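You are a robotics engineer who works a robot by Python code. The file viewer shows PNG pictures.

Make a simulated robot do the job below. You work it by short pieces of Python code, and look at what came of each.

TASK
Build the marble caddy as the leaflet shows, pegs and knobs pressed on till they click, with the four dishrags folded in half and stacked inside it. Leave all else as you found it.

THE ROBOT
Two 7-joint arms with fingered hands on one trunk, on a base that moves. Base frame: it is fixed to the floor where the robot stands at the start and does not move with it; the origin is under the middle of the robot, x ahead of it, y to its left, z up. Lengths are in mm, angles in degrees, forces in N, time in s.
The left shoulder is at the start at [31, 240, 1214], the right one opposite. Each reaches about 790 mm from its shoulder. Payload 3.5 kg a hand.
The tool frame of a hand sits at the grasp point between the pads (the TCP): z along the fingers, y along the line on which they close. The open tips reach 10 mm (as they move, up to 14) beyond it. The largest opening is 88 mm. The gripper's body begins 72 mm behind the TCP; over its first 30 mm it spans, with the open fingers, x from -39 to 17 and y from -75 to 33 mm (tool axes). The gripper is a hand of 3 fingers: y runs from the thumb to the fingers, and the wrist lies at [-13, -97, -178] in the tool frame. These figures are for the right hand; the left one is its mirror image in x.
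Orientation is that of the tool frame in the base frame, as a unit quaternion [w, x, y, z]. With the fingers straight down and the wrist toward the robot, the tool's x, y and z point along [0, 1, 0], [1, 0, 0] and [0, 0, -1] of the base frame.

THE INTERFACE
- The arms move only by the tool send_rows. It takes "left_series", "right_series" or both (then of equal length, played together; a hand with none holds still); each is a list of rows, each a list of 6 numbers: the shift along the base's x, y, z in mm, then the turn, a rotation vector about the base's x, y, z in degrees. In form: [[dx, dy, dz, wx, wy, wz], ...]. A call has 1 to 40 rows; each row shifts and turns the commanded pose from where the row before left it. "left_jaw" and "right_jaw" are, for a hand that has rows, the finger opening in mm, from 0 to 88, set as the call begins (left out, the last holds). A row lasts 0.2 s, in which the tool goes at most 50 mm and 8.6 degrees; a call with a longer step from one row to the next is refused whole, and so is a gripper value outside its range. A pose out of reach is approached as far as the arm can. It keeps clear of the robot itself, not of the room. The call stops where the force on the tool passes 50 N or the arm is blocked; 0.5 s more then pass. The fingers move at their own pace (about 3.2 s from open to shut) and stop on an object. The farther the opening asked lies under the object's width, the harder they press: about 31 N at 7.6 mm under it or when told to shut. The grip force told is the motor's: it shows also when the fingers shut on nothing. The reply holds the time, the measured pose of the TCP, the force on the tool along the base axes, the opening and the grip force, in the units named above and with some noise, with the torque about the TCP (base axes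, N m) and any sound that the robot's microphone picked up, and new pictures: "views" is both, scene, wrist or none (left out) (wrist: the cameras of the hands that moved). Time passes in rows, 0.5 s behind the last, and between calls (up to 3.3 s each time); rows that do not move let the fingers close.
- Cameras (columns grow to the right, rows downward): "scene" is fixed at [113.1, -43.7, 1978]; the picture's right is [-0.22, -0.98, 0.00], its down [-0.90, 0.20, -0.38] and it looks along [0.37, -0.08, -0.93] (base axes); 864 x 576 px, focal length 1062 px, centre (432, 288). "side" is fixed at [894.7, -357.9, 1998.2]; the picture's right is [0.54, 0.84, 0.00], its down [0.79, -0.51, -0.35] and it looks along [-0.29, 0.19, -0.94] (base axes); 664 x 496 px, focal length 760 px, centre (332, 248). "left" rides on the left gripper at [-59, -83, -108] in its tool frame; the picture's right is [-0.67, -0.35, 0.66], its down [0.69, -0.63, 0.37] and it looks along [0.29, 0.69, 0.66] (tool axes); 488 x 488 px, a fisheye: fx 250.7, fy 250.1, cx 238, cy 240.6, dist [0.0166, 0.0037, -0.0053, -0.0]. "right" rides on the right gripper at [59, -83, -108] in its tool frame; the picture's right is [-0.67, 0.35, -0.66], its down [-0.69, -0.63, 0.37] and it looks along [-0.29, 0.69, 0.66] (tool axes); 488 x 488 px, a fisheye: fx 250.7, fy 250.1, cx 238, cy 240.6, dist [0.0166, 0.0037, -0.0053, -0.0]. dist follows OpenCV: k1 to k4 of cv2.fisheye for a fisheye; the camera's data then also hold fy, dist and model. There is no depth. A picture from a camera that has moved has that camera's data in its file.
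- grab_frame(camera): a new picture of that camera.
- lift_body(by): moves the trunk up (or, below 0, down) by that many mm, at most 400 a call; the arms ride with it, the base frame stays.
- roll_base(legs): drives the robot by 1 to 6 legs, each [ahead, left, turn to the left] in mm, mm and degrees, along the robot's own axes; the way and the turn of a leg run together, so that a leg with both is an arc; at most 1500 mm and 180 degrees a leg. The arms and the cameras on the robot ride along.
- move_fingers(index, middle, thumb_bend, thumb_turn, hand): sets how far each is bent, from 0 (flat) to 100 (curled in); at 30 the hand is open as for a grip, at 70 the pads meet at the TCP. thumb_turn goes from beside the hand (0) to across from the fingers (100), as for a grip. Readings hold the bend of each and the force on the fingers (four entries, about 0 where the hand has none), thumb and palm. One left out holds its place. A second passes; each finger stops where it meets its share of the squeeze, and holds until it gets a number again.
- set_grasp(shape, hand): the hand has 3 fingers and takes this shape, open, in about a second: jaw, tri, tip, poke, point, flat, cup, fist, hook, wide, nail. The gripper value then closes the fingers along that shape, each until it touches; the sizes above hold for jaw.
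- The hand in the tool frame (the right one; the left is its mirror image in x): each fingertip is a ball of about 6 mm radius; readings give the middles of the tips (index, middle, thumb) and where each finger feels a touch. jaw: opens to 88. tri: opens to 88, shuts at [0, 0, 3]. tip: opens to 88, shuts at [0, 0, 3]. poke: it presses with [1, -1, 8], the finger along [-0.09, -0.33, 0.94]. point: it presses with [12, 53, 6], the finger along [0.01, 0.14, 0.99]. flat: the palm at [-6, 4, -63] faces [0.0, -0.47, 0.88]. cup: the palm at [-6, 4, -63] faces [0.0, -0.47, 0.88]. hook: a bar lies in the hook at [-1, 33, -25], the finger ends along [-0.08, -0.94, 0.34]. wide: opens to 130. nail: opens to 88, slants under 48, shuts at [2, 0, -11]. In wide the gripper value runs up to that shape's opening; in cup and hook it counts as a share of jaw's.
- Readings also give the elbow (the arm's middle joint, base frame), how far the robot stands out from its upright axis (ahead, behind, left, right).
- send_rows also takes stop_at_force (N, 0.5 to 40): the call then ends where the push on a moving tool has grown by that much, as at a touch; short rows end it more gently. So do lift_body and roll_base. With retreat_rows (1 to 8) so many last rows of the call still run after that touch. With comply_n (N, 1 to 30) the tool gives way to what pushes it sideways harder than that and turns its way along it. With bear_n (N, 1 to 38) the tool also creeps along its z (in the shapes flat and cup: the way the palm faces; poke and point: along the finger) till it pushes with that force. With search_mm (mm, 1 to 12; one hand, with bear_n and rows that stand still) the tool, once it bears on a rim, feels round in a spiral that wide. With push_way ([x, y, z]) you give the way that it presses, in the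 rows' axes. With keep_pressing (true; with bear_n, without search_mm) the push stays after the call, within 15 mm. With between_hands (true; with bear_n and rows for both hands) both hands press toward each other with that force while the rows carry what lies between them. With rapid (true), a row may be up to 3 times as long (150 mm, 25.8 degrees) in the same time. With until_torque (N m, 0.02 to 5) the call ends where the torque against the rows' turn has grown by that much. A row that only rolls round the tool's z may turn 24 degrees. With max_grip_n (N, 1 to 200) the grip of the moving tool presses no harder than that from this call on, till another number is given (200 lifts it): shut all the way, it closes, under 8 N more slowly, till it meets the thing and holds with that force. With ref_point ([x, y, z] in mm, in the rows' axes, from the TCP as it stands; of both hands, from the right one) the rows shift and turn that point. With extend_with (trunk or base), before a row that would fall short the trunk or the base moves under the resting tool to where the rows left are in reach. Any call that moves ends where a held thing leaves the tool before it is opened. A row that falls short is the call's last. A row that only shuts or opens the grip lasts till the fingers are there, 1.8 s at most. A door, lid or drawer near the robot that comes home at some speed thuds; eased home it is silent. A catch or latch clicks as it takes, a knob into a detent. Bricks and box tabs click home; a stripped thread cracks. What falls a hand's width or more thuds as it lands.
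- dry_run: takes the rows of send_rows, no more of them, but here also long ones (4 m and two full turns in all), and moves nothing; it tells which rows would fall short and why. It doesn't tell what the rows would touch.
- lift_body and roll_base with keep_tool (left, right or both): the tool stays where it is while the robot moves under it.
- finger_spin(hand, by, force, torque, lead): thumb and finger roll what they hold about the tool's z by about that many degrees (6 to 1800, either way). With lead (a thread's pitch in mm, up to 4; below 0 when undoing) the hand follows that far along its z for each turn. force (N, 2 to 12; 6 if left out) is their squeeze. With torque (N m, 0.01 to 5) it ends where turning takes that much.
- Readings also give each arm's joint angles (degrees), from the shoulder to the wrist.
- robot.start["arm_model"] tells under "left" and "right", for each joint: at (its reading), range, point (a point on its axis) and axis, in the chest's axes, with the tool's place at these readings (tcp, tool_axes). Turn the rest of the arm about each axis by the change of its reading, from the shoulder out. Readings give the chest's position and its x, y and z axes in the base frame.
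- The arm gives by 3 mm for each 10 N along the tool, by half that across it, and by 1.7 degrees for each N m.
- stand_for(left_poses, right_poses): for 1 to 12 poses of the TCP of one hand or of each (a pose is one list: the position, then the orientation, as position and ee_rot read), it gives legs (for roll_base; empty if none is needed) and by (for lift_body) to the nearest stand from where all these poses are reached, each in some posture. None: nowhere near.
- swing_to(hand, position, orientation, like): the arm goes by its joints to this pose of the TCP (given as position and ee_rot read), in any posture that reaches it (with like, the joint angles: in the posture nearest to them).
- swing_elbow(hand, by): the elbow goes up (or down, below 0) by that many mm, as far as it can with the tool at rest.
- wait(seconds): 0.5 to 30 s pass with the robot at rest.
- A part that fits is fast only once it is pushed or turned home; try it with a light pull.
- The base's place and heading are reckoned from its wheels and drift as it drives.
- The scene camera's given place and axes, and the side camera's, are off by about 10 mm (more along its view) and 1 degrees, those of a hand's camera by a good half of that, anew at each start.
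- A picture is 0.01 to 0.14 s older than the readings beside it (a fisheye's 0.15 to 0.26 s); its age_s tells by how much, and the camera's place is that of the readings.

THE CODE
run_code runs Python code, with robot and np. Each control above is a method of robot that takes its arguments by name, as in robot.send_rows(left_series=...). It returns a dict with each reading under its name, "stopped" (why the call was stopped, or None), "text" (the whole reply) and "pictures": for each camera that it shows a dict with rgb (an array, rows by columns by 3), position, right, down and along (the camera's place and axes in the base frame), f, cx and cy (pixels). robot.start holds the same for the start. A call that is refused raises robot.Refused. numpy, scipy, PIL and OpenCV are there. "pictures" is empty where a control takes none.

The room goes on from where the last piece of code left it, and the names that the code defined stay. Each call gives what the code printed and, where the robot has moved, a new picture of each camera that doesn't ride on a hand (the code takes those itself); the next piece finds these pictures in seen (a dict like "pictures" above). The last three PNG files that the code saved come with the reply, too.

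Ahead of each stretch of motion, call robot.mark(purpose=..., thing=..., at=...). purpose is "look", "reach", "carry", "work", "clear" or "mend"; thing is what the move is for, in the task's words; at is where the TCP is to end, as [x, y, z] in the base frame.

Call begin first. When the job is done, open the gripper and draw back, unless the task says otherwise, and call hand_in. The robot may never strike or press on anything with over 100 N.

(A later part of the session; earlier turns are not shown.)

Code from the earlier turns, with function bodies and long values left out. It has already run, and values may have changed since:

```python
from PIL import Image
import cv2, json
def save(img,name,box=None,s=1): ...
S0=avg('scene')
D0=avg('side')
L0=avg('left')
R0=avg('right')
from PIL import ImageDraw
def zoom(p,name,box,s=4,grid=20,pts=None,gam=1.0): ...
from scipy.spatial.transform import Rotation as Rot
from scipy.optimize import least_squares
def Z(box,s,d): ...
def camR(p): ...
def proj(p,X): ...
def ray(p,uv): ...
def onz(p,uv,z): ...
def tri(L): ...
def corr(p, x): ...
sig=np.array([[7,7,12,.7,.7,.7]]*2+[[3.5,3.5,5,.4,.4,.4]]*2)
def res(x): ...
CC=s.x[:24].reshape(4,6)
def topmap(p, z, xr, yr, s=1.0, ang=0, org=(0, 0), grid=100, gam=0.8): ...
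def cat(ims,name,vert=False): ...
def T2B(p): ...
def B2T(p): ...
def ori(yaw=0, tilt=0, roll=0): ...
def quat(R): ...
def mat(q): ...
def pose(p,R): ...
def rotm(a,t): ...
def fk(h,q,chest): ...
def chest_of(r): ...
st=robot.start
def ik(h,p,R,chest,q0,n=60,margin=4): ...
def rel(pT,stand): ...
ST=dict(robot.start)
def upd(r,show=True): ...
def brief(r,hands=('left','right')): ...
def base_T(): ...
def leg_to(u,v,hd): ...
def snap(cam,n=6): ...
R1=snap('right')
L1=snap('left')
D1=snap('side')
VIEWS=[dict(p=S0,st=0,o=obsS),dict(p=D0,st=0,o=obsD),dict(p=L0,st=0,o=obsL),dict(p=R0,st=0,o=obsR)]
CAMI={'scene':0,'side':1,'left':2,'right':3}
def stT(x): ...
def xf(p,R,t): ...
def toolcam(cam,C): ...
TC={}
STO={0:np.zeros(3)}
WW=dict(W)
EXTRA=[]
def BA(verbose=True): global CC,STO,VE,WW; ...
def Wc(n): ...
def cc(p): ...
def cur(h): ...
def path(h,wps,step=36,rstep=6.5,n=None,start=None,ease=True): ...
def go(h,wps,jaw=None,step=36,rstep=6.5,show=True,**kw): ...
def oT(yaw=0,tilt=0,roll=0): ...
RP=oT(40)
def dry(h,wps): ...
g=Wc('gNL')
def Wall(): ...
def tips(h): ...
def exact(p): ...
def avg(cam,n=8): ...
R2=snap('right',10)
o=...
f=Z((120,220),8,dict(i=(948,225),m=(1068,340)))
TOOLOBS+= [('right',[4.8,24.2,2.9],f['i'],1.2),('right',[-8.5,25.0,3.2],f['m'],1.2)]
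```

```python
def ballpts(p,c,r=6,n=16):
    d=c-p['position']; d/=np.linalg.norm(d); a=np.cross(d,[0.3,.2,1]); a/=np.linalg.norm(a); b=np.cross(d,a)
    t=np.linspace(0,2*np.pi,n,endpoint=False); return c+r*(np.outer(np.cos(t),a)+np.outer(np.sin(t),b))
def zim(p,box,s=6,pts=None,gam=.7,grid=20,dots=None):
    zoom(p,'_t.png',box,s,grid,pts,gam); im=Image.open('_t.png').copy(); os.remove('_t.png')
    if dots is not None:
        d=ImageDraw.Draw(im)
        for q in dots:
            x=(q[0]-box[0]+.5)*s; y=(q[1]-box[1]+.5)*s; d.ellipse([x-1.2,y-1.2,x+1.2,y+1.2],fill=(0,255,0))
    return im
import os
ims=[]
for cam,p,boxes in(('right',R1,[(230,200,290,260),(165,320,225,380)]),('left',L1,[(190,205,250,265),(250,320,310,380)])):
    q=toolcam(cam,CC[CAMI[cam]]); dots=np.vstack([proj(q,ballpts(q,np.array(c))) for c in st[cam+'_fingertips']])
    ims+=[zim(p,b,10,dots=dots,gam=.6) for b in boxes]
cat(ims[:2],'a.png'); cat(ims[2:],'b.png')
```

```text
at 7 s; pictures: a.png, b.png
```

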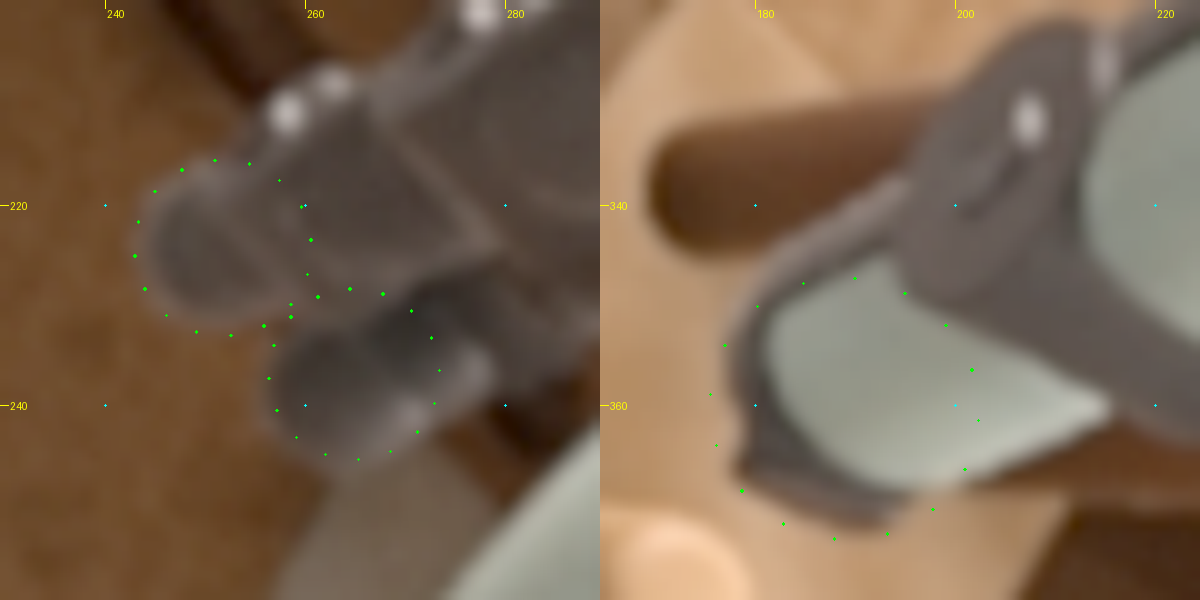

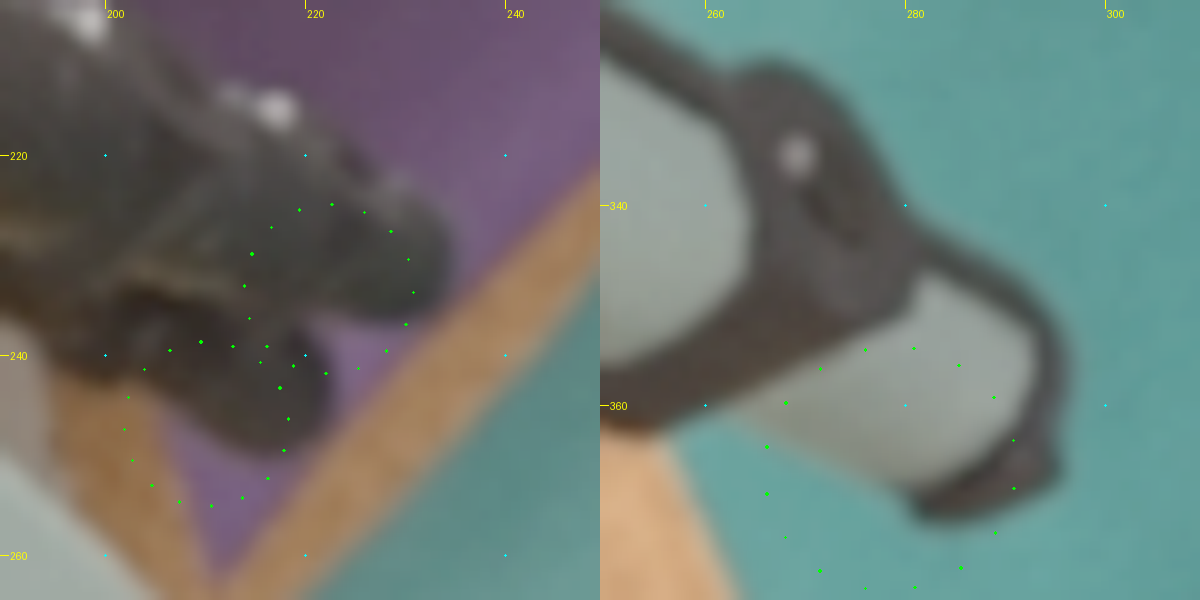

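```python
ft=st['right_fingertips']; TOOLOBS+=[('right',ft[0],(251.2,223.2),1.),('right',ft[1],(264.3,237.6),1.),('right',ft[2],(189.8,358.7),1.5)]
ft=st['left_fingertips']; TOOLOBS+=[('left',ft[0],(226.8,228.4),1.),('left',ft[1],(214.9,242.1),1.),('left',ft[2],(284.2,359.),1.5)]
del VIEWS[4]['o']['cPNL'], VIEWS[4]['o']['sNLb']
BA()
for n in WW: print(n,B2T(Wc(n)))
for cam,pt,u,s in TOOLOBS: print(cam,proj(toolcam(cam,CC[CAMI[cam]]),np.array(pt))[0]-u)
print('fingertips in side view'); 
dots=proj(cc(D1),np.vstack([R1['tp']+np.array(st['right_fingertips'])@R1['tR'].T,L1['tp']+np.array(st['left_fingertips'])@L1['tR'].T]))
D2=snap('side')
cat([zim(D1,(430,260,490,320),8,pts=dots),zim(D1,(600,130,664,210),8,pts=dots),zim(D2,(375,215,435,275),8,pts=proj(cc(D2),tips('right')))],'a.png')
```

```text
[[ -3.01  -1.08  -4.69   0.47   0.64  -0.05]
 [ 11.56   4.33 -23.32   0.11   0.08   0.35]
 [ -1.92   2.19   0.62  -0.12   0.25   0.  ]
 [  0.01   5.52   6.56   0.07   0.05  -0.47]]
[[0.   0.   0.  ]
 [4.87 6.38 0.56]]
scene 0 rms 0.32 [('kL', [-0.1, 1.3])]
side 0 rms 0.23 []
left 0 rms 0.32 []
right 0 rms 0.44 [('pFR', [0.2, 1.3])]
right 1 rms 0.38 []
left 1 rms 0.6 [('pFL', [-1.5, 0.2]), ('rFt', [0.6, -1.4])]
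right 1 rms 0.66 [('gNL', [0.1, 1.3]), ('kL', [1.5, -0.3]), ('rFt', [-0.5, -1.6]), ('sNLb', [-1.0, 1.3])]
cPFL [544.83 598.85 726.85]
cPFR [537.23 350.94 726.87]
cPNR [283.95 358.88 726.8 ]
cTFR [264.9  351.55 727.12]
cTNR [ 12.67 360.99 727.67]
gML [115.75  73.12 799.95]
gMR [111.02  21.06 799.96]
gNL [ 56.08  78.94 800.06]
gNR [ 51.15  26.7  799.97]
kL [465.24 312.96 743.75]
kR [294.52  45.78 744.99]
pFL [372.99 322.09 747.21]
pFR [370.78 117.12 747.21]
pNL [ 33.92 325.29 746.46]
pNR [ 31.45 118.42 747.18]
rFb [358.7  220.19 747.58]
rFt [358.76 220.17 857.85]
rNb [ 46.66 222.17 747.26]
rNt [ 46.81 221.99 857.83]
sFLb [278.88 310.11 747.55]
sFRb [277.13 131.04 747.28]
sNLb [127.8  311.33 747.44]
sNRb [126.12 132.52 747.25]
tFL [201.9   83.48 737.41]
tFR [193.5   -5.15 736.67]
tNL [ 33.26  99.52 737.36]
tNR [ 24.98  10.63 736.11]
vL [175.01  67.59 829.41]
vR [170.2   15.65 829.19]
right [0.25 0.89]
right [-0.85 -0.03]
right [0.42 1.92]
right [ 0.25 -0.06]
right [ 0.24 -0.23]
left [-0.23  0.8 ]
left [-0.6   0.54]
left [-0.24 -0.68]
fingertips in side view
at 7 s; pictures: a.png
```

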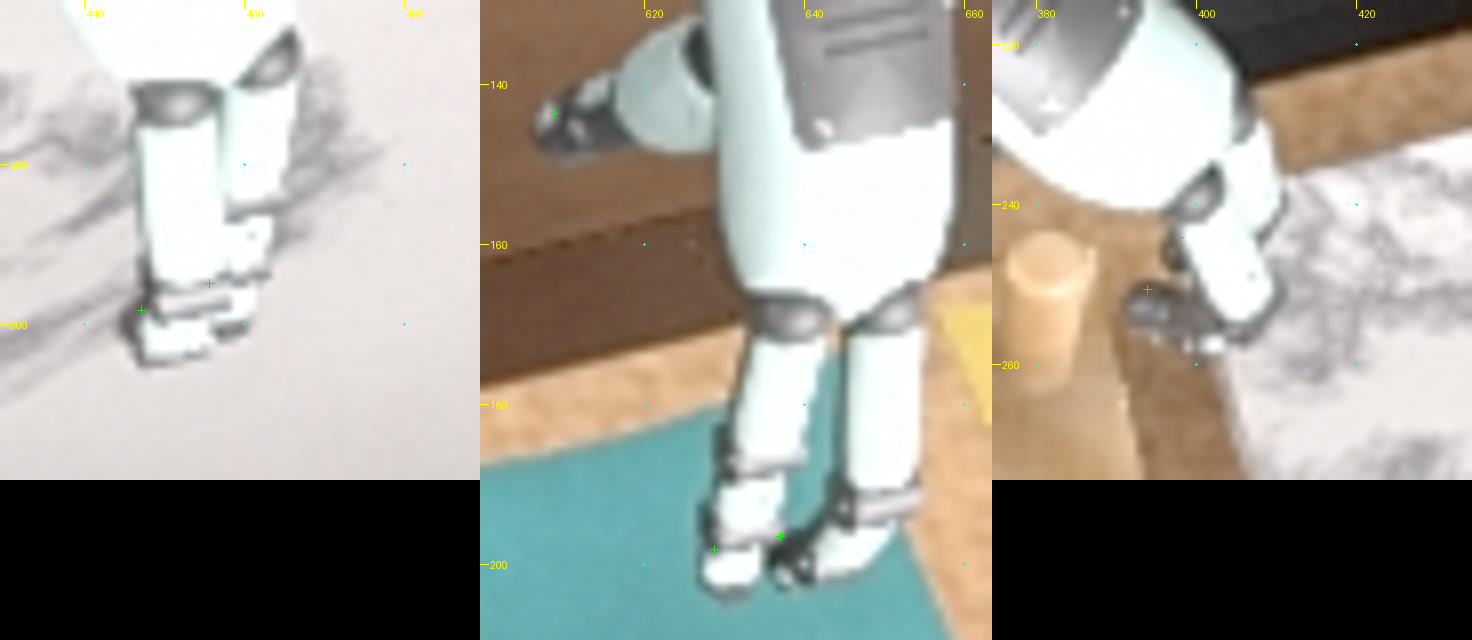

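```python
def tipsof(p,ft): 
    t,R=exact(p); return t+np.array(ft)@R.T
T0=np.vstack([tipsof(R0,st['right_fingertips']),tipsof(L0,st['left_fingertips'])])
Sw=corr(S0,CC[0]); Dw=corr(D0,CC[1])
cat([zim(S0,(410,285,460,335),8,pts=proj(Sw,T0),gam=1.2),zim(S0,(92,455,147,505),8,pts=proj(Sw,T0),gam=1.2),zim(D0,(280,180,330,230),8,pts=proj(Dw,T0),gam=1.2),zim(D0,(400,25,465,90),7,pts=proj(Dw,T0),gam=1.2)],'a.png')
print(proj(Sw,T0),proj(Dw,T0))
```

```text
[[425.77 324.38]
 [438.1  320.35]
 [451.25 411.81]
 [132.79 484.48]
 [118.94 487.3 ]
 [139.45 583.08]] [[306.24 206.32]
 [299.34 211.66]
 [270.72 159.44]
 [439.71  77.  ]
 [446.53  73.48]
 [408.74  34.18]]
at 7 s; pictures: a.png
```

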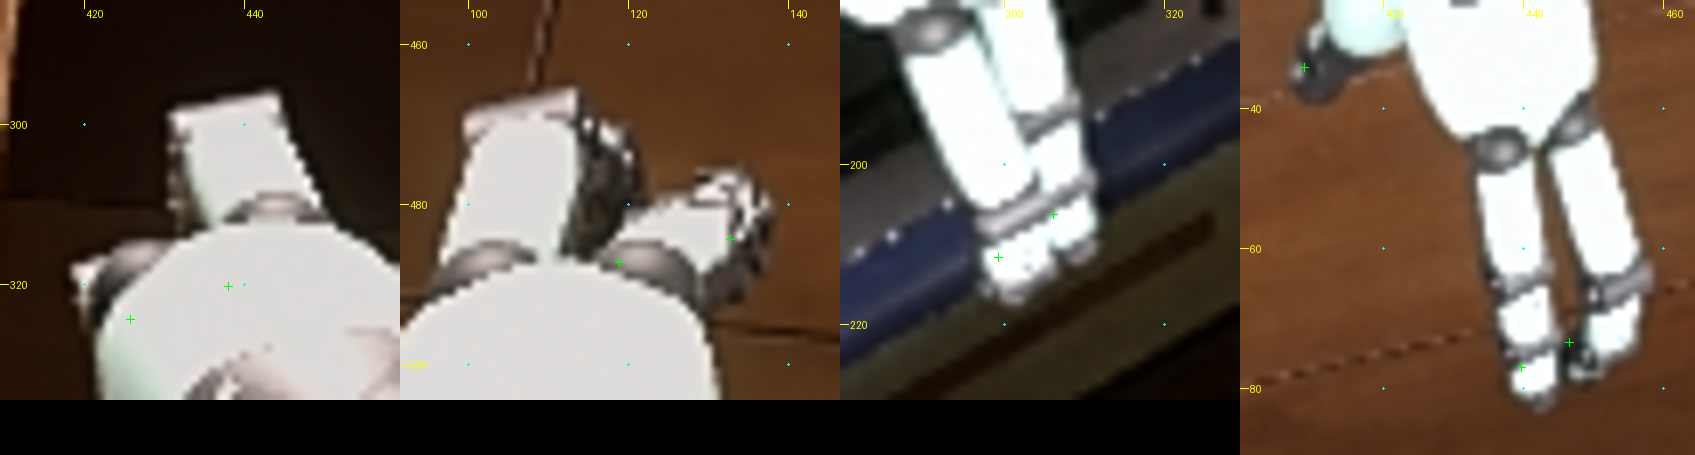

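```python
FIXOBS=[]
T1L=tipsof(L1,st['left_fingertips']); T2R=tipsof(R2,[[4.8,24.2,2.9],[-8.5,25.0,3.2],[-0.3,-25.9,1.3]])
FIXOBS+=[('side',0,T0[5],(410.3,35.8),.8),('side',0,T0[4],(447.8,75.5),.8),('side',1,T1L[2],(609.3,146),.8),('side',1,T1L[1],(637.8,200),.8),('side',1,T2R[1],(393.8,253),.8)]
import inspect
def BA(verbose=True):
    global CC,WW,STO,VE,COV
    ns=max(v['st'] for v in VIEWS); nv=len(VIEWS)
    nm=sorted({k for v in VIEWS for k in v['o'] if sum(k in w['o'] for w in VIEWS)>1})
    X0=np.array([WW[n] if n in WW else tri([(corr(v['p'],CC[CAMI[v['p']['cam']]]),v['o'][n]) for v in VIEWS if n in v['o']]) for n in nm])
    idx=[[i for i,n in enumerate(nm) if n in v['o']] for v in VIEWS]; uv=[np.array([v['o'][nm[i]] for i in ii]) for v,ii in zip(VIEWS,idx)]
    def unpack(x):
        return x[:24].reshape(4,6),np.vstack([np.zeros(3),x[24:24+3*ns].reshape(-1,3)]),x[24+3*ns:24+3*ns+6*nv].reshape(-1,6),x[24+3*ns+6*nv:].reshape(-1,3)
    def res(x,det=False):
        C,So,E,X=unpack(x); r=[(C/sig).ravel(),(So[1:]/[8,8,.6]).ravel(),(E/[.5,.5,.5,.1,.1,.1]).ravel()]; d=[]
        for v,ii,u,e in zip(VIEWS,idx,uv,E):
            hand=v['p']['cam'] in('left','right')
            q=corr(v['p'],C[CAMI[v['p']['cam']]]+(e if hand else 0))
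            if hand: q=xf(q,*stT(So[v['st']]))
            ee=proj(q,X[ii])-u; d.append(ee); r.append((ee/(.6 if hand else .35)).ravel())
        for cam,pt,u,s in TOOLOBS: r.append((proj(toolcam(cam,C[CAMI[cam]]),np.array(pt))[0]-u)/s)
        for cam,stn,pt,u,s in FIXOBS:
            R,t=stT(So[stn]); r.append((proj(corr(S0 if cam=='scene' else D0,C[CAMI[cam]]),R@pt+t)[0]-u)/s)
        D=dict(zip(nm,X))
        zs=np.array([D[k][2] for k in ['pNL','pNR','pFL','pFR','rNb','rFb','sNLb','sNRb','sFLb','sFRb']]); r.append((zs-zs.mean())/.3)
        zs=np.array([D[k][2] for k in ['gNL','gNR','gML','gMR']]); r.append((zs-zs.mean())/.3)
        zs=np.array([D[k][2] for k in nm if k[0]=='c']); r.append((zs-zs.mean())/.7)
        r.append((D['rNt']-D['rNb'])[:2]/.3); r.append((D['rFt']-D['rFb'])[:2]/.3); r.append([(D['rFt']-D['rNt'])[2]/.2])
        c0=(D['sNLb']+D['sFRb'])/2
        for a,b in(('sNRb','sFLb'),('rNb','rFb'),('pNL','pFR'),('pNR','pFL')): r.append(((D[a]+D[b])/2-c0)[:2]/.3)
        for n,stn,pt,s in EXTRA:
            R,t=stT(So[stn]); r.append((D[n]-(R@np.array(pt)+t))/np.array(s))
        if det: return d
        return np.concatenate(r)
    x0=np.r_[CC.ravel(),np.array([STO.get(i,np.zeros(3)) for i in range(1,ns+1)]).ravel(),np.zeros(6*nv),X0.ravel()]
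    s=least_squares(res,x0,loss='soft_l1',f_scale=2,max_nfev=40,x_scale='jac')
    CC,So,VE,X=unpack(s.x); STO={i:a for i,a in enumerate(So)}; WW=dict(zip(nm,X))
    if verbose:
        print(CC); print(So); print('cost',s.cost,s.nfev)
        for v,ii,d,e in zip(VIEWS,idx,res(s.x,True),VE):
            print(v['p']['cam'],v['st'],'rms',np.sqrt((d**2).mean()).round(2),e,[(nm[i],e.round(1).tolist()) for i,e in zip(ii,d) if np.abs(e).max()>1.2])
BA()
for n in WW: print(n,B2T(Wc(n)))
for cam,stn,pt,u,s in FIXOBS:
    R,t=stT(STO[stn]); print(proj(corr(D0,CC[1]),R@pt+t)[0]-u)
```

```text
[[ -1.73  -0.4   -3.47   0.43   0.57  -0.17]
 [  9.96   1.45 -20.14   0.11   0.12   0.2 ]
 [ -1.92   1.83  -1.86  -0.25   0.23  -0.05]
 [  0.26   5.68   4.63   0.15  -0.03  -0.58]]
[[0.   0.   0.  ]
 [3.54 6.26 0.52]]
cost 102.60970798159477 5
scene 0 rms 0.24 [-0. -0. -0. -0. -0.  0.] []
side 0 rms 0.21 [-0. -0. -0.  0.  0.  0.] []
left 0 rms 0.33 [ 0.15 -0.03 -0.01 -0.    0.04  0.01] []
right 0 rms 0.46 [ 0.07  0.02 -0.27  0.01 -0.03  0.01] []
right 1 rms 0.42 [ 0.34  0.13 -0.1   0.    0.03 -0.05] []
left 1 rms 0.66 [ 0.11  0.05 -0.26 -0.    0.01 -0.01] [('pFL', [-1.5, 0.4]), ('pFR', [-1.2, 0.0]), ('rFb', [0.2, 1.2]), ('rFt', [0.7, -1.5])]
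right 1 rms 0.7 [-0.4  -0.53  0.16  0.06  0.    0.  ] [('kL', [1.7, -0.4]), ('rFt', [-0.6, -1.6]), ('sNLb', [-1.2, 1.3])]
cPFL [539.93 598.7  729.15]
cPFR [533.2  351.25 729.15]
cPNR [281.03 359.07 728.94]
cTFR [262.   351.71 729.43]
cTNR [ 10.47 360.41 729.89]
gML [114.24  73.38 802.11]
gMR [109.52  21.57 802.1 ]
gNL [ 54.72  79.1  802.19]
gNR [ 49.85  27.01 802.12]
kL [461.79 313.65 746.71]
kR [292.09  46.76 747.79]
pFL [369.57 322.73 749.34]
pFR [368.19 118.38 749.41]
pNL [ 31.76 324.54 749.1 ]
pNR [ 30.1  118.54 749.39]
rFb [355.53 220.88 749.62]
rFt [355.7  220.77 859.72]
rNb [ 44.69 221.89 749.46]
rNt [ 44.94 221.61 859.71]
sFLb [275.79 310.36 749.7 ]
sFRb [274.69 131.71 749.45]
sNLb [125.3  311.03 749.65]
sNRb [124.22 132.72 749.45]
tFL [199.91  84.3  739.59]
tFR [191.85  -4.32 738.77]
tNL [ 31.91  99.57 739.67]
tNR [ 24.01  11.05 738.56]
vL [173.19  68.22 831.59]
vR [168.55  16.33 831.2 ]
[-0.43 -0.18]
[-0.14 -0.36]
[ 0.39 -0.38]
[ 0.08 -1.36]
[-0.19 -0.77]
at 7 s; pictures: none, as the robot has not moved
```

```python
OFF=np.array([-1.2,0.2,0])  # peg axis in the tool frame
def grasp_pt(top,R,depth): return top-R@OFF-[0,0,depth]
g=Wc('gNL'); t=grasp_pt(g,RP,18)
r=go('right',[(t+[0,0,32],RP),(t,RP)],step=14)
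print(t-cur('right')[0])
R3=snap('right')
def cyl(top,r,h,n=20):
    a=np.linspace(0,2*np.pi,n,endpoint=False); c=np.c_[r*np.cos(a),r*np.sin(a),0*a]
    return np.vstack([top+c,top+c-[0,0,h]])
dots=np.vstack([proj(cc(R3),cyl(Wc(n),9,62)) for n in('gNL','gNR','gMR','gML')])
zim(R3,(100,180,340,420),6,pts=proj(cc(R3),np.vstack([Wall(),tips('right')])),dots=dots).save('a.png')
```

```text
t 8.5 stopped: None ["right joints allow a turn about the tool's z of: [40.0, -260.0]"]
  right pos [570.4, -40.9, 784.4] T [ 53.6  79.7 784.4] F [-0.3, 0.1, -0.1] M [0.03, -0.02, -0.04] gap 38.1 grip 0.1
[ 0.26  0.16 -0.21]
at 9 s; pictures: scene, side, a.png
```

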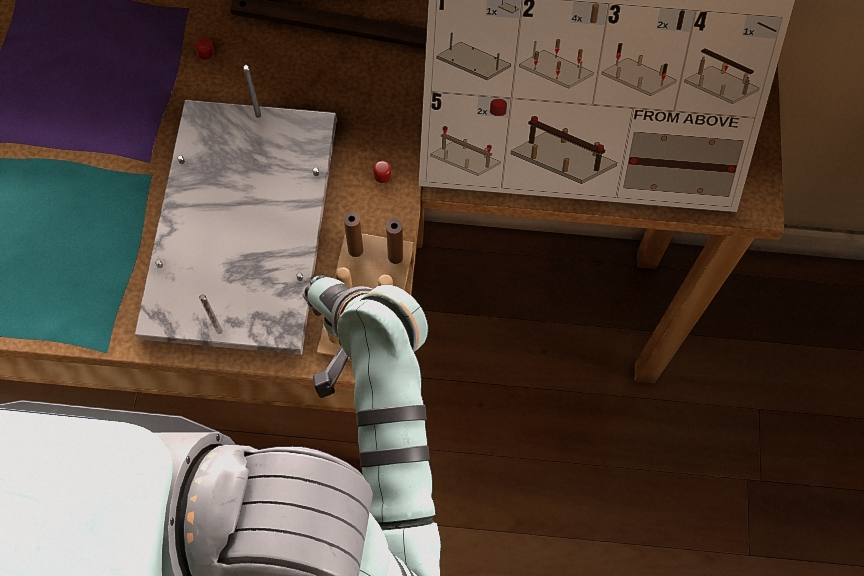

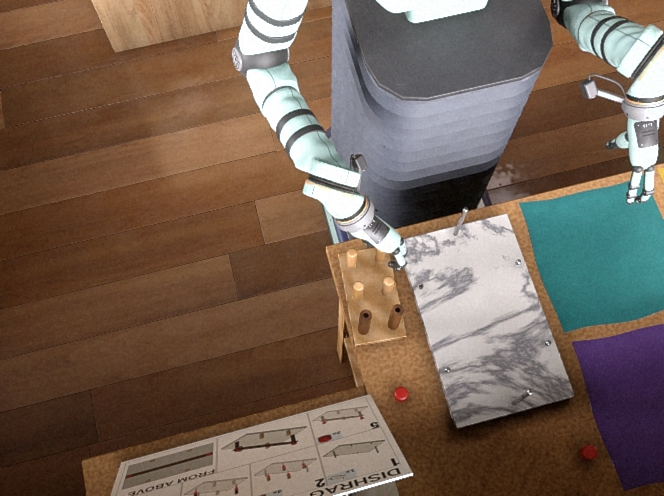

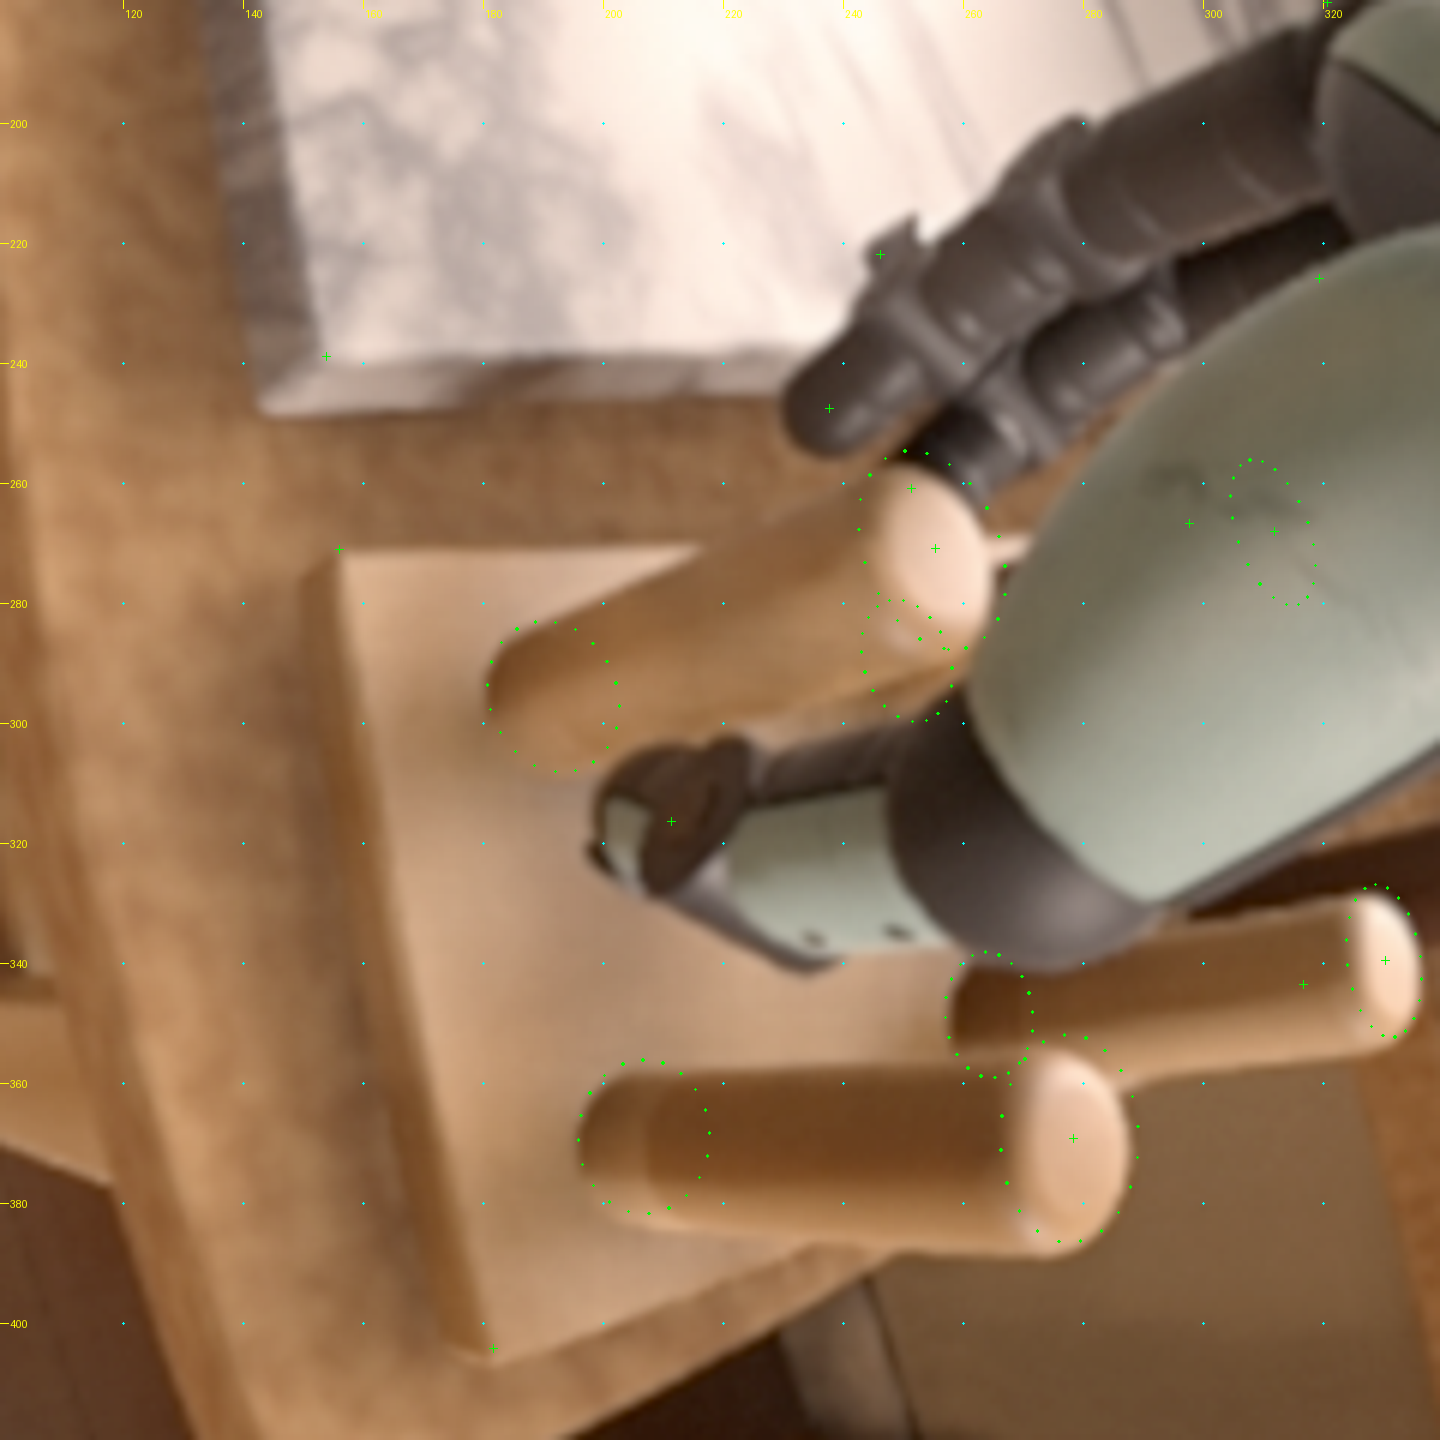

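```python
VIEWS.append(dict(p=R3,st=1,o=Z((100,180),6,dict(pNR=(326,357),tNL=(341,554),tNR=(495,1356),gNL=(935,560),gNR=(1074,1152),gMR=(1386,970)))))
BA()
g=Wc('gNL'); t=grasp_pt(g,RP,18); print(t-cur('right')[0])
d=(t-cur('right')[0]); d[2]=0
r=upd(robot.send_rows(right_series=[d.tolist()+[0,0,0]]+[[0]*6]*5,right_jaw=9),False); print(r['text'])
```

```text
[[ -1.29  -0.48  -3.94   0.44   0.56  -0.18]
 [  9.92   1.68 -20.9    0.11   0.13   0.18]
 [ -1.91   1.8   -1.87  -0.26   0.23  -0.06]
 [  0.29   5.67   4.81   0.15  -0.04  -0.61]]
[[0.   0.   0.  ]
 [3.76 6.59 0.53]]
cost 105.18205283037915 7
scene 0 rms 0.24 [ 0.  0. -0. -0. -0.  0.] []
side 0 rms 0.21 [-0.  0. -0. -0. -0.  0.] []
left 0 rms 0.34 [ 0.15 -0.01 -0.   -0.01  0.03  0.01] []
right 0 rms 0.47 [ 0.1   0.02 -0.29  0.02 -0.03  0.03] []
right 1 rms 0.43 [ 0.41  0.15 -0.16 -0.01  0.04 -0.04] []
left 1 rms 0.66 [ 0.12  0.04 -0.27  0.    0.01 -0.01] [('pFL', [-1.5, 0.4]), ('pFR', [-1.2, 0.0]), ('rFb', [0.2, 1.2]), ('rFt', [0.7, -1.5])]
right 1 rms 0.71 [-0.4  -0.29 -0.    0.04  0.01  0.01] [('gNL', [0.1, 1.3]), ('kL', [1.7, -0.4]), ('rFt', [-0.6, -1.6]), ('sNLb', [-1.1, 1.3])]
right 1 rms 0.28 [-0.07 -0.29  0.28  0.02 -0.02 -0.04] []
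[ 0.19 -0.21 -0.48]
time: 10.8
left_position: [703.3, 329.6, 905.3]
left_ee_rot: [0.0, 0.813, 0.582, -0.001]
left_contact_force: [0.6, 1.0, -2.3]
left_mean force: [0.64, 0.99, -2.36]
left_moment: [-0.09, -0.09, 0.0]
left_finger_gap: 87.7
left_gripper_force: 0.1
left_shape: jaw
left_bend: [30.0, 30.0, 30.0, 97.0]
left_finger forces: [0.0, 0.1, 0.0, 0.0, 0.1, 0.1]
left_fingertips: [[-5.0, 49.3, 2.5], [9.2, 49.7, 3.1], [-0.2, -49.9, 0.5]]
left_joint angles: [-1.9, 1.8, -8.3, 138.9, 36.0, -118.3, 46.6]
left_elbow: [412.0, 480.0, 911.0]
right_position: [570.9, -41.4, 784.8]
right_ee_rot: [0.002, 0.561, 0.828, 0.001]
right_contact_force: [-0.4, 0.2, 0.0]
right_mean force: [-0.43, 0.22, -0.03]
right_moment: [-0.08, 0.07, -0.07]
right_finger_gap: 12.2
right_gripper_force: 8.6
right_shape: jaw
right_bend: [65.0, 67.0, 63.0, 100.0]
right_finger forces: [7.3, 2.5, 0.1, 0.1, 8.0, 0.0]
right_fingertips: [[5.0, 10.7, 3.4], [-9.1, 8.5, 2.5], [-0.2, -12.9, 2.6]]
right_touch: [[4.0, 8.3, 2.6], [-6.0, 6.8, 3.7], [-0.1, -8.7, 1.8]]
right_joint angles: [-6.8, 15.9, -7.2, 117.1, 56.9, -84.0, -5.5]
right_elbow: [203.0, -47.0, 924.0]
right joints allow a turn about the tool's z of: [40.0, -260.0]
trunk travel left (down, up): [-291.0, 164.0]
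robot x, y, heading: [304.8, 254.0, -19.2]
stands out: [420.0, 260.0, 300.0, 380.0]
chest position: [298.3, 257.9, 1215.6]
chest axes: [[0.9438, -0.3223, -0.0731], [0.3232, 0.9463, 0.0003], [0.069, -0.0239, 0.9973]]
at 11 s; pictures: scene, side
```

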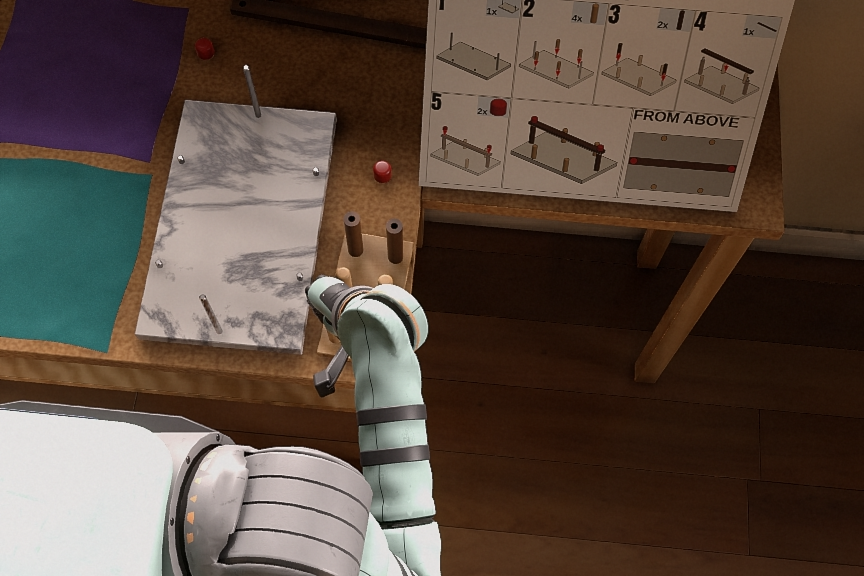

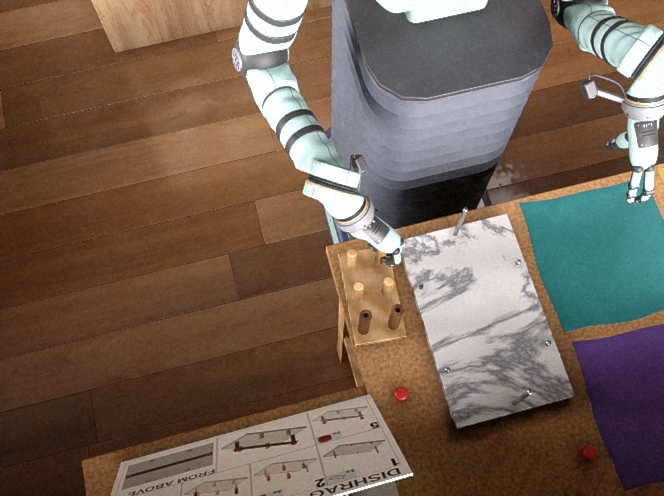

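```python
p0=cur('right')[0]; HB=p0[2]-(Wc('gNL')[2]-62.5); print('bottom below TCP',HB)
s=Wc('sFLb'); t=s-RP@np.array([-.3,0,0])+[0,0,HB+20]
robot.mark(purpose='carry',thing='peg',at=(t-[0,0,20]).tolist())
r=upd(robot.send_rows(right_series=[[0]*6,[0,0,2,0,0,0],[0,0,6,0,0,0],[0,0,10,0,0,0],[0,0,10,0,0,0]],right_jaw=0,stop_at_force=20),False); brief(r,('right',))
print(ST['right_touch'],ST['right_finger forces'],ST['right_fingertips'])
R4=snap('right')
p,R=cur('right')
dots=proj(cc(R4),cyl(p+R@np.array([-.3,0,0])+[0,0,62.5-HB],9,62.5))
zim(R4,(100,180,340,420),5,pts=proj(cc(R4),np.vstack([Wall(),tips('right')])),dots=dots).save('a.png')
```

```text
bottom below TCP 45.38433443815143
t 12.8 stopped: None ["right joints allow a turn about the tool's z of: [40.0, -260.0]"]
  right pos [570.8, -41.6, 812.4] T [ 54.2  79.1 812.4] F [0.2, -0.9, -1.3] M [0.12, 0.11, -0.04] gap 6.8 grip 21.7
[[4.0, 11.5, 4.9], [-6.0, 2.9, 4.9], [4.4, -6.1, 1.6]] [20.9, 13.4, 0.1, 0.0, 18.4, 0.0] [[3.6, 14.5, 3.8], [-8.7, 3.8, 1.2], [4.9, -9.3, 2.0]]
at 13 s; pictures: scene, side, a.png
```

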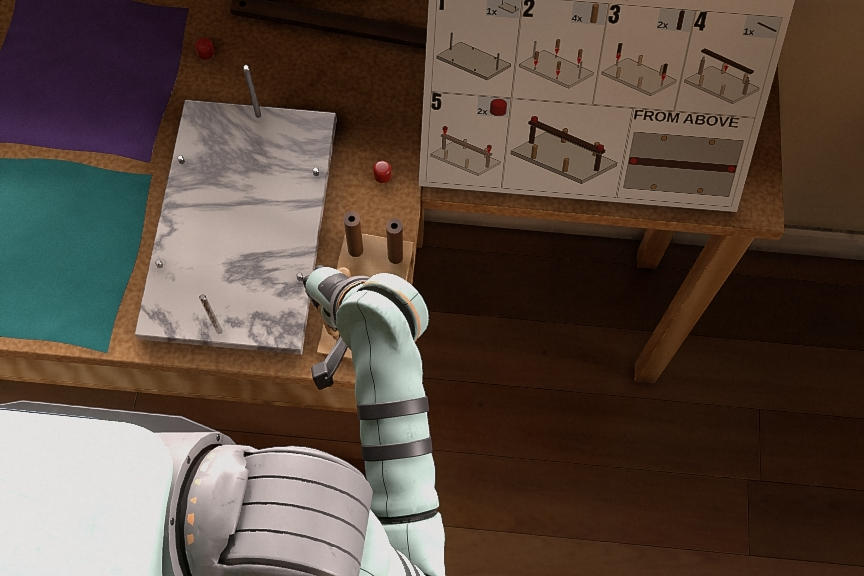

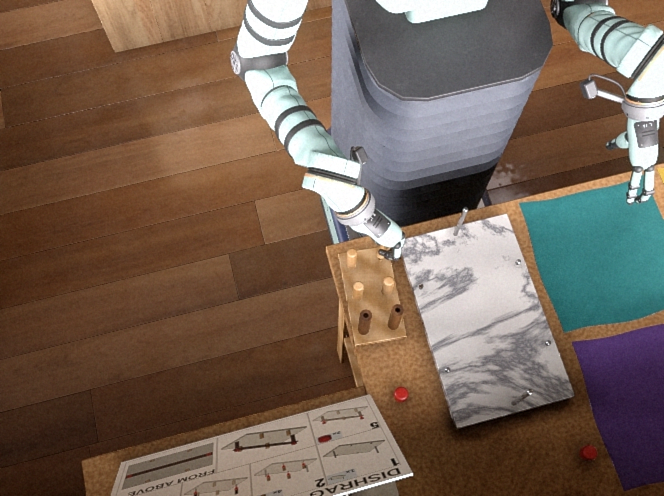

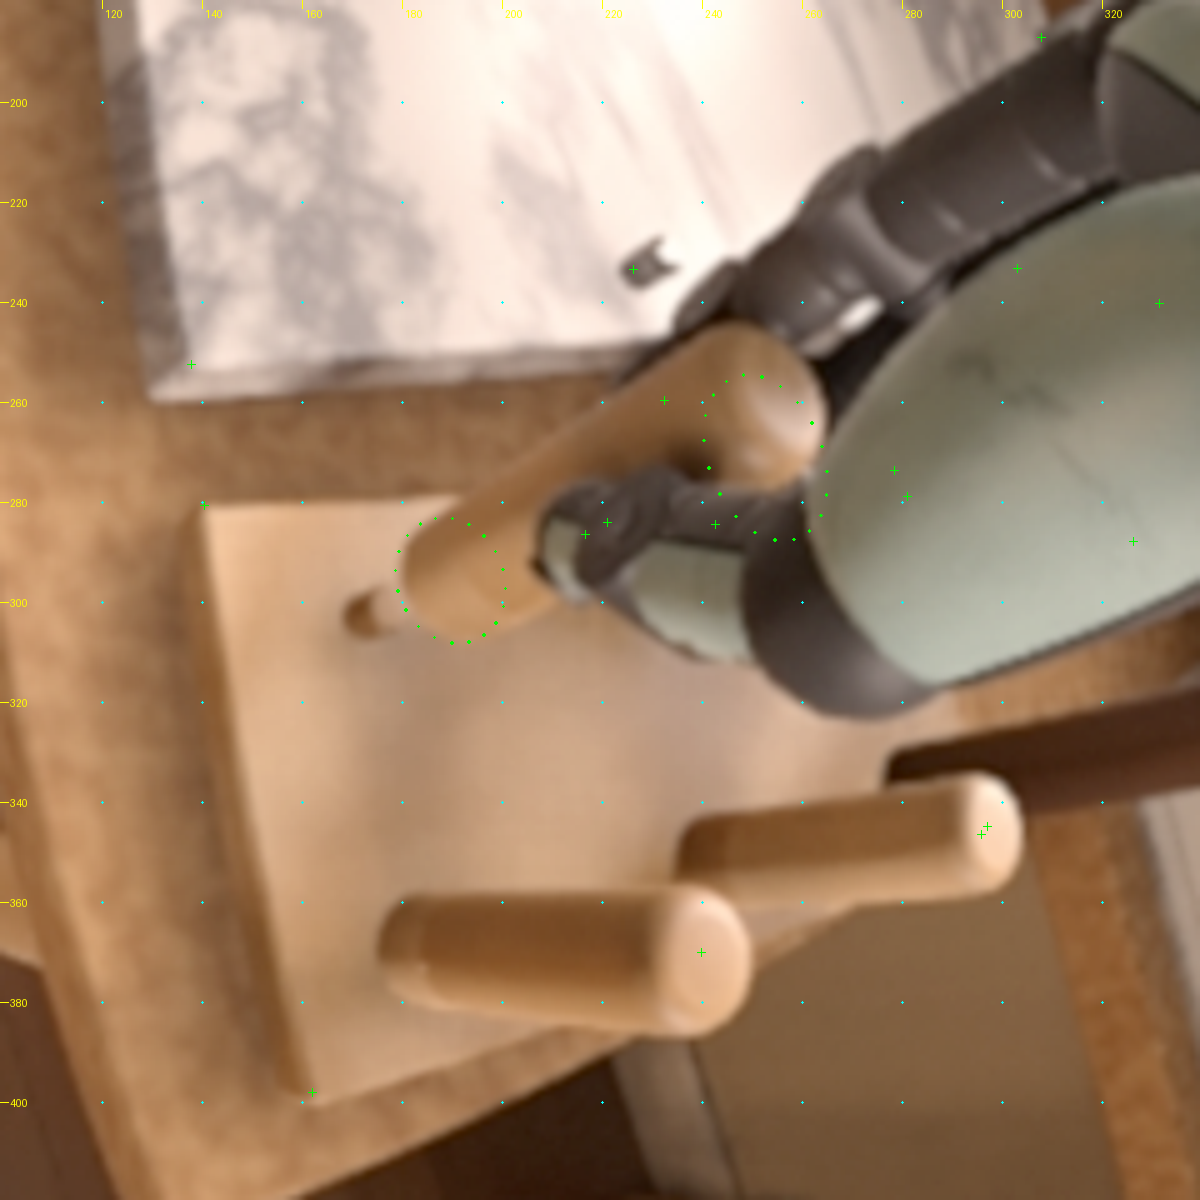

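```python
def cylpts(c,ax,prof,n=48):
    a=np.cross(ax,[0,1,0.1]); a/=np.linalg.norm(a); b=np.cross(ax,a); t=np.linspace(0,2*np.pi,n,endpoint=False)
    return np.vstack([c+ax*s+r*(np.outer(np.cos(t),a)+np.outer(np.sin(t),b)) for s,r in prof])
def hull(uv): return cv2.convexHull(np.ascontiguousarray(uv,dtype=np.float32))
def hd(H,pts): return np.array([cv2.pointPolygonTest(H,(float(p[0]),float(p[1])),True) for p in pts])
def hdist(uv,pts):
    from scipy.spatial import ConvexHull
    e=ConvexHull(uv).equations; return (np.array(pts)@e[:,:2].T+e[:,2]).max(1)
PEG=[(0,9),(61,9),(62.5,7.5)]   # from the bottom up
def fit_held(cam,sil,prof,touch,hb,rad=9,shb=1.):
    q=toolcam(cam,CC[CAMI[cam]])
    def un(x):
        ax=np.array([x[3],x[4],-1]); ax/=np.linalg.norm(ax); return x[:3],ax
    def res(x):
        c,ax=un(x); r=[hdist(proj(q,cylpts(c,ax,prof)),sil)/.5,[(c[2]-hb)/shb]]
        for t in touch:
            d=np.array(t)-c; r.append([(np.linalg.norm(d-ax*(d@ax))-rad)/.5])
        return np.concatenate(r)
    s=least_squares(res,[0,0,hb,0,0],x_scale=[1,1,1,.02,.02]); c,ax=un(s.x)
    sd=np.sqrt(np.diag(np.linalg.inv(s.jac.T@s.jac)))
    print('bottom',c,'axis',ax,'tilt',np.degrees(np.arccos(-ax[2])).round(1),'res',s.fun.round(1),'sd',sd)
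    return c,ax
def ZL(box,s,L): return [(v[0]/s+box[0]-.5,v[1]/s+box[1]-.5) for v in L]
sil=ZL((100,180),5,[(470,490),(560,430),(660,360),(700,335),(403,575),(412,610),(440,636),(470,640),(415,545),(510,627),(545,605),(735,322),(780,335),(815,375),(827,415)])
cb,cax=fit_held('right',sil,PEG,ST['right_touch'],HB)
q=toolcam('right',CC[3]); H=hull(proj(q,cylpts(cb,cax,PEG)))[:,0]
R4b=snap('right')
zim(R4b,(160,230,280,320),9,dots=H).save('a.png')
```

```text
bottom [ 0.62 -0.6  42.27] axis [ 0.06  0.09 -0.99] tilt 6.5 res [ 1.   0.4  0.9  0.1 -0.1  1.2  0.9 -0.9 -2.9 -0.  -1.3 -1.1  0.5  0.7  0.7 -3.1 -0.7  0.1  0.6] sd [0.21 0.26 0.33 0.01 0.01]
at 13 s; pictures: a.png
```

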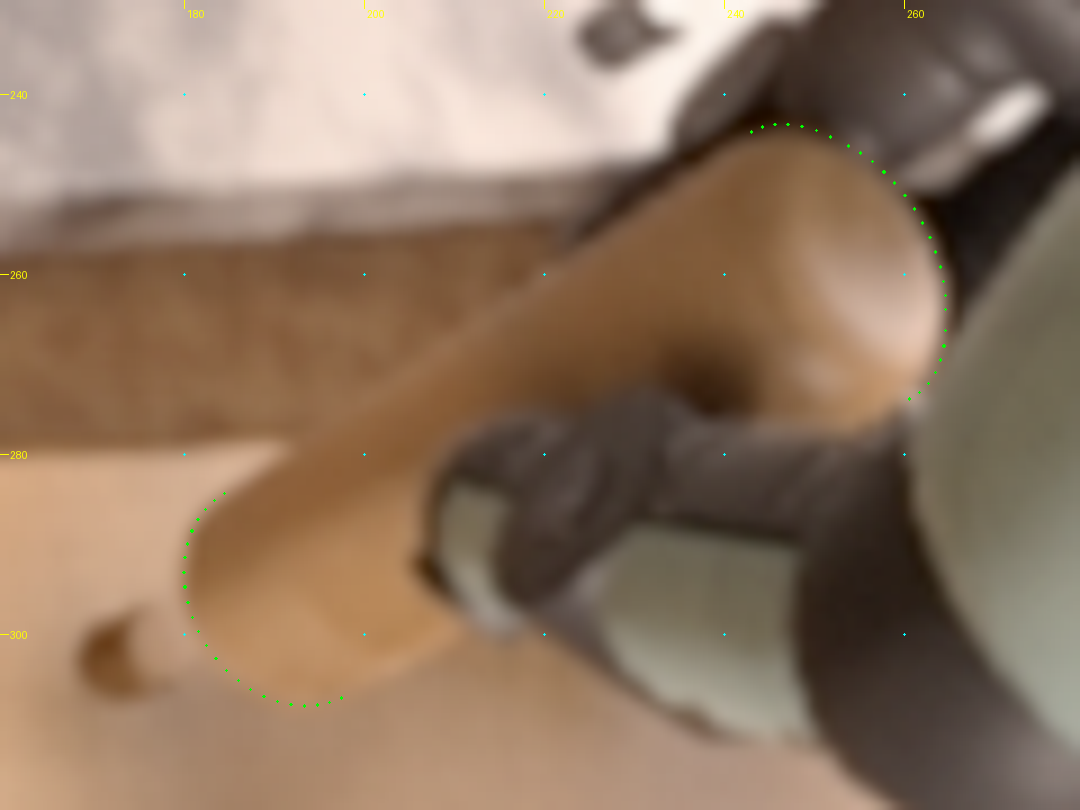

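```python
def upright(R,ax):
    a=R@ax; v=np.cross(a,[0,0,1]); return Rot.from_rotvec(v/np.linalg.norm(v)*np.arcsin(np.linalg.norm(v))).as_matrix()@R if np.linalg.norm(v)>1e-6 else R
cb=np.array([0.1,0.1,43.8]); cax=np.array([.068,.075,-1]); cax/=np.linalg.norm(cax)
Rg=upright(RP,cax); print(Rg@cax)
s=Wc('sFLb'); t=s+[0,0,24]-Rg@cb
p0=cur('right')[0]
r=go('right',[(p0+.12*(t-p0)+[0,0,10],None),((p0+t)/2+[0,0,22],Rg),(t+[0,0,6]+.08*(p0-t),Rg),(t,Rg)],step=36)
print(t-cur('right')[0],ST['right_touch'],ST['right_finger forces'])
R5=snap('right'); L5=snap('left'); D5=snap('side'); S5=snap('scene')
def held_dots(p,h,cb,cax,prof):
    t,R=cur(h); return hull(proj(cc(p),t+cylpts(cb,cax,prof)@R.T))[:,0]
STUD=[(0,3.5),(9,3.5),(10,2.5)]
def obj_dots(p,c,prof): return hull(proj(cc(p),cylpts(c,np.array([0,0,1.]),prof,24)))[:,0]
def around(p,X,w,s,dots=None,pts=None,gam=.7):
    u,v=proj(cc(p),X)[0]; b=(int(u-w),int(v-w),int(u+w),int(v+w)); print(p['cam'],'box',b,'s',s); return zim(p,b,s,dots=dots,pts=pts,gam=gam)
def insview(ps,h,cb,cax,prof,s,sprof,name='a.png'):
    ims=[]
    for p in ps:
        near=p['cam']==h
        ims.append(around(p,s+[0,0,45 if near else 35],60 if near else 36,7 if near else 8,np.vstack([held_dots(p,h,cb,cax,prof),obj_dots(p,s,sprof)])))
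    cat(ims,name)
insview([R5,L5],'right',cb,cax,PEG,s,STUD); insview([S5,D5],'right',cb,cax,PEG,s,STUD,'b.png')
```

```text
[ 0. -0.  1.]
t 15.8 stopped: None ["right joints allow a turn about the tool's z of: [70.0, -40.0]"]
  right pos [851.9, 104.6, 816.9] T [275.2 306.2 816.9] F [0.0, -0.7, 0.0] M [-0.05, 0.2, -0.02] gap 6.8 grip 28.3
[ 0.04 -0.49  0.17] [[4.4, 10.3, 3.6], [-4.1, 1.8, 0.3], [8.1, -6.6, 2.2]] [24.3, 1.5, 0.0, 0.1, 23.8, 0.0]
right box (148, 225, 268, 345) s 7
left box (281, 84, 353, 156) s 8
scene box (139, 111, 211, 183) s 8
side box (516, 302, 588, 374) s 8
at 16 s; pictures: scene, side, a.png, b.png
```

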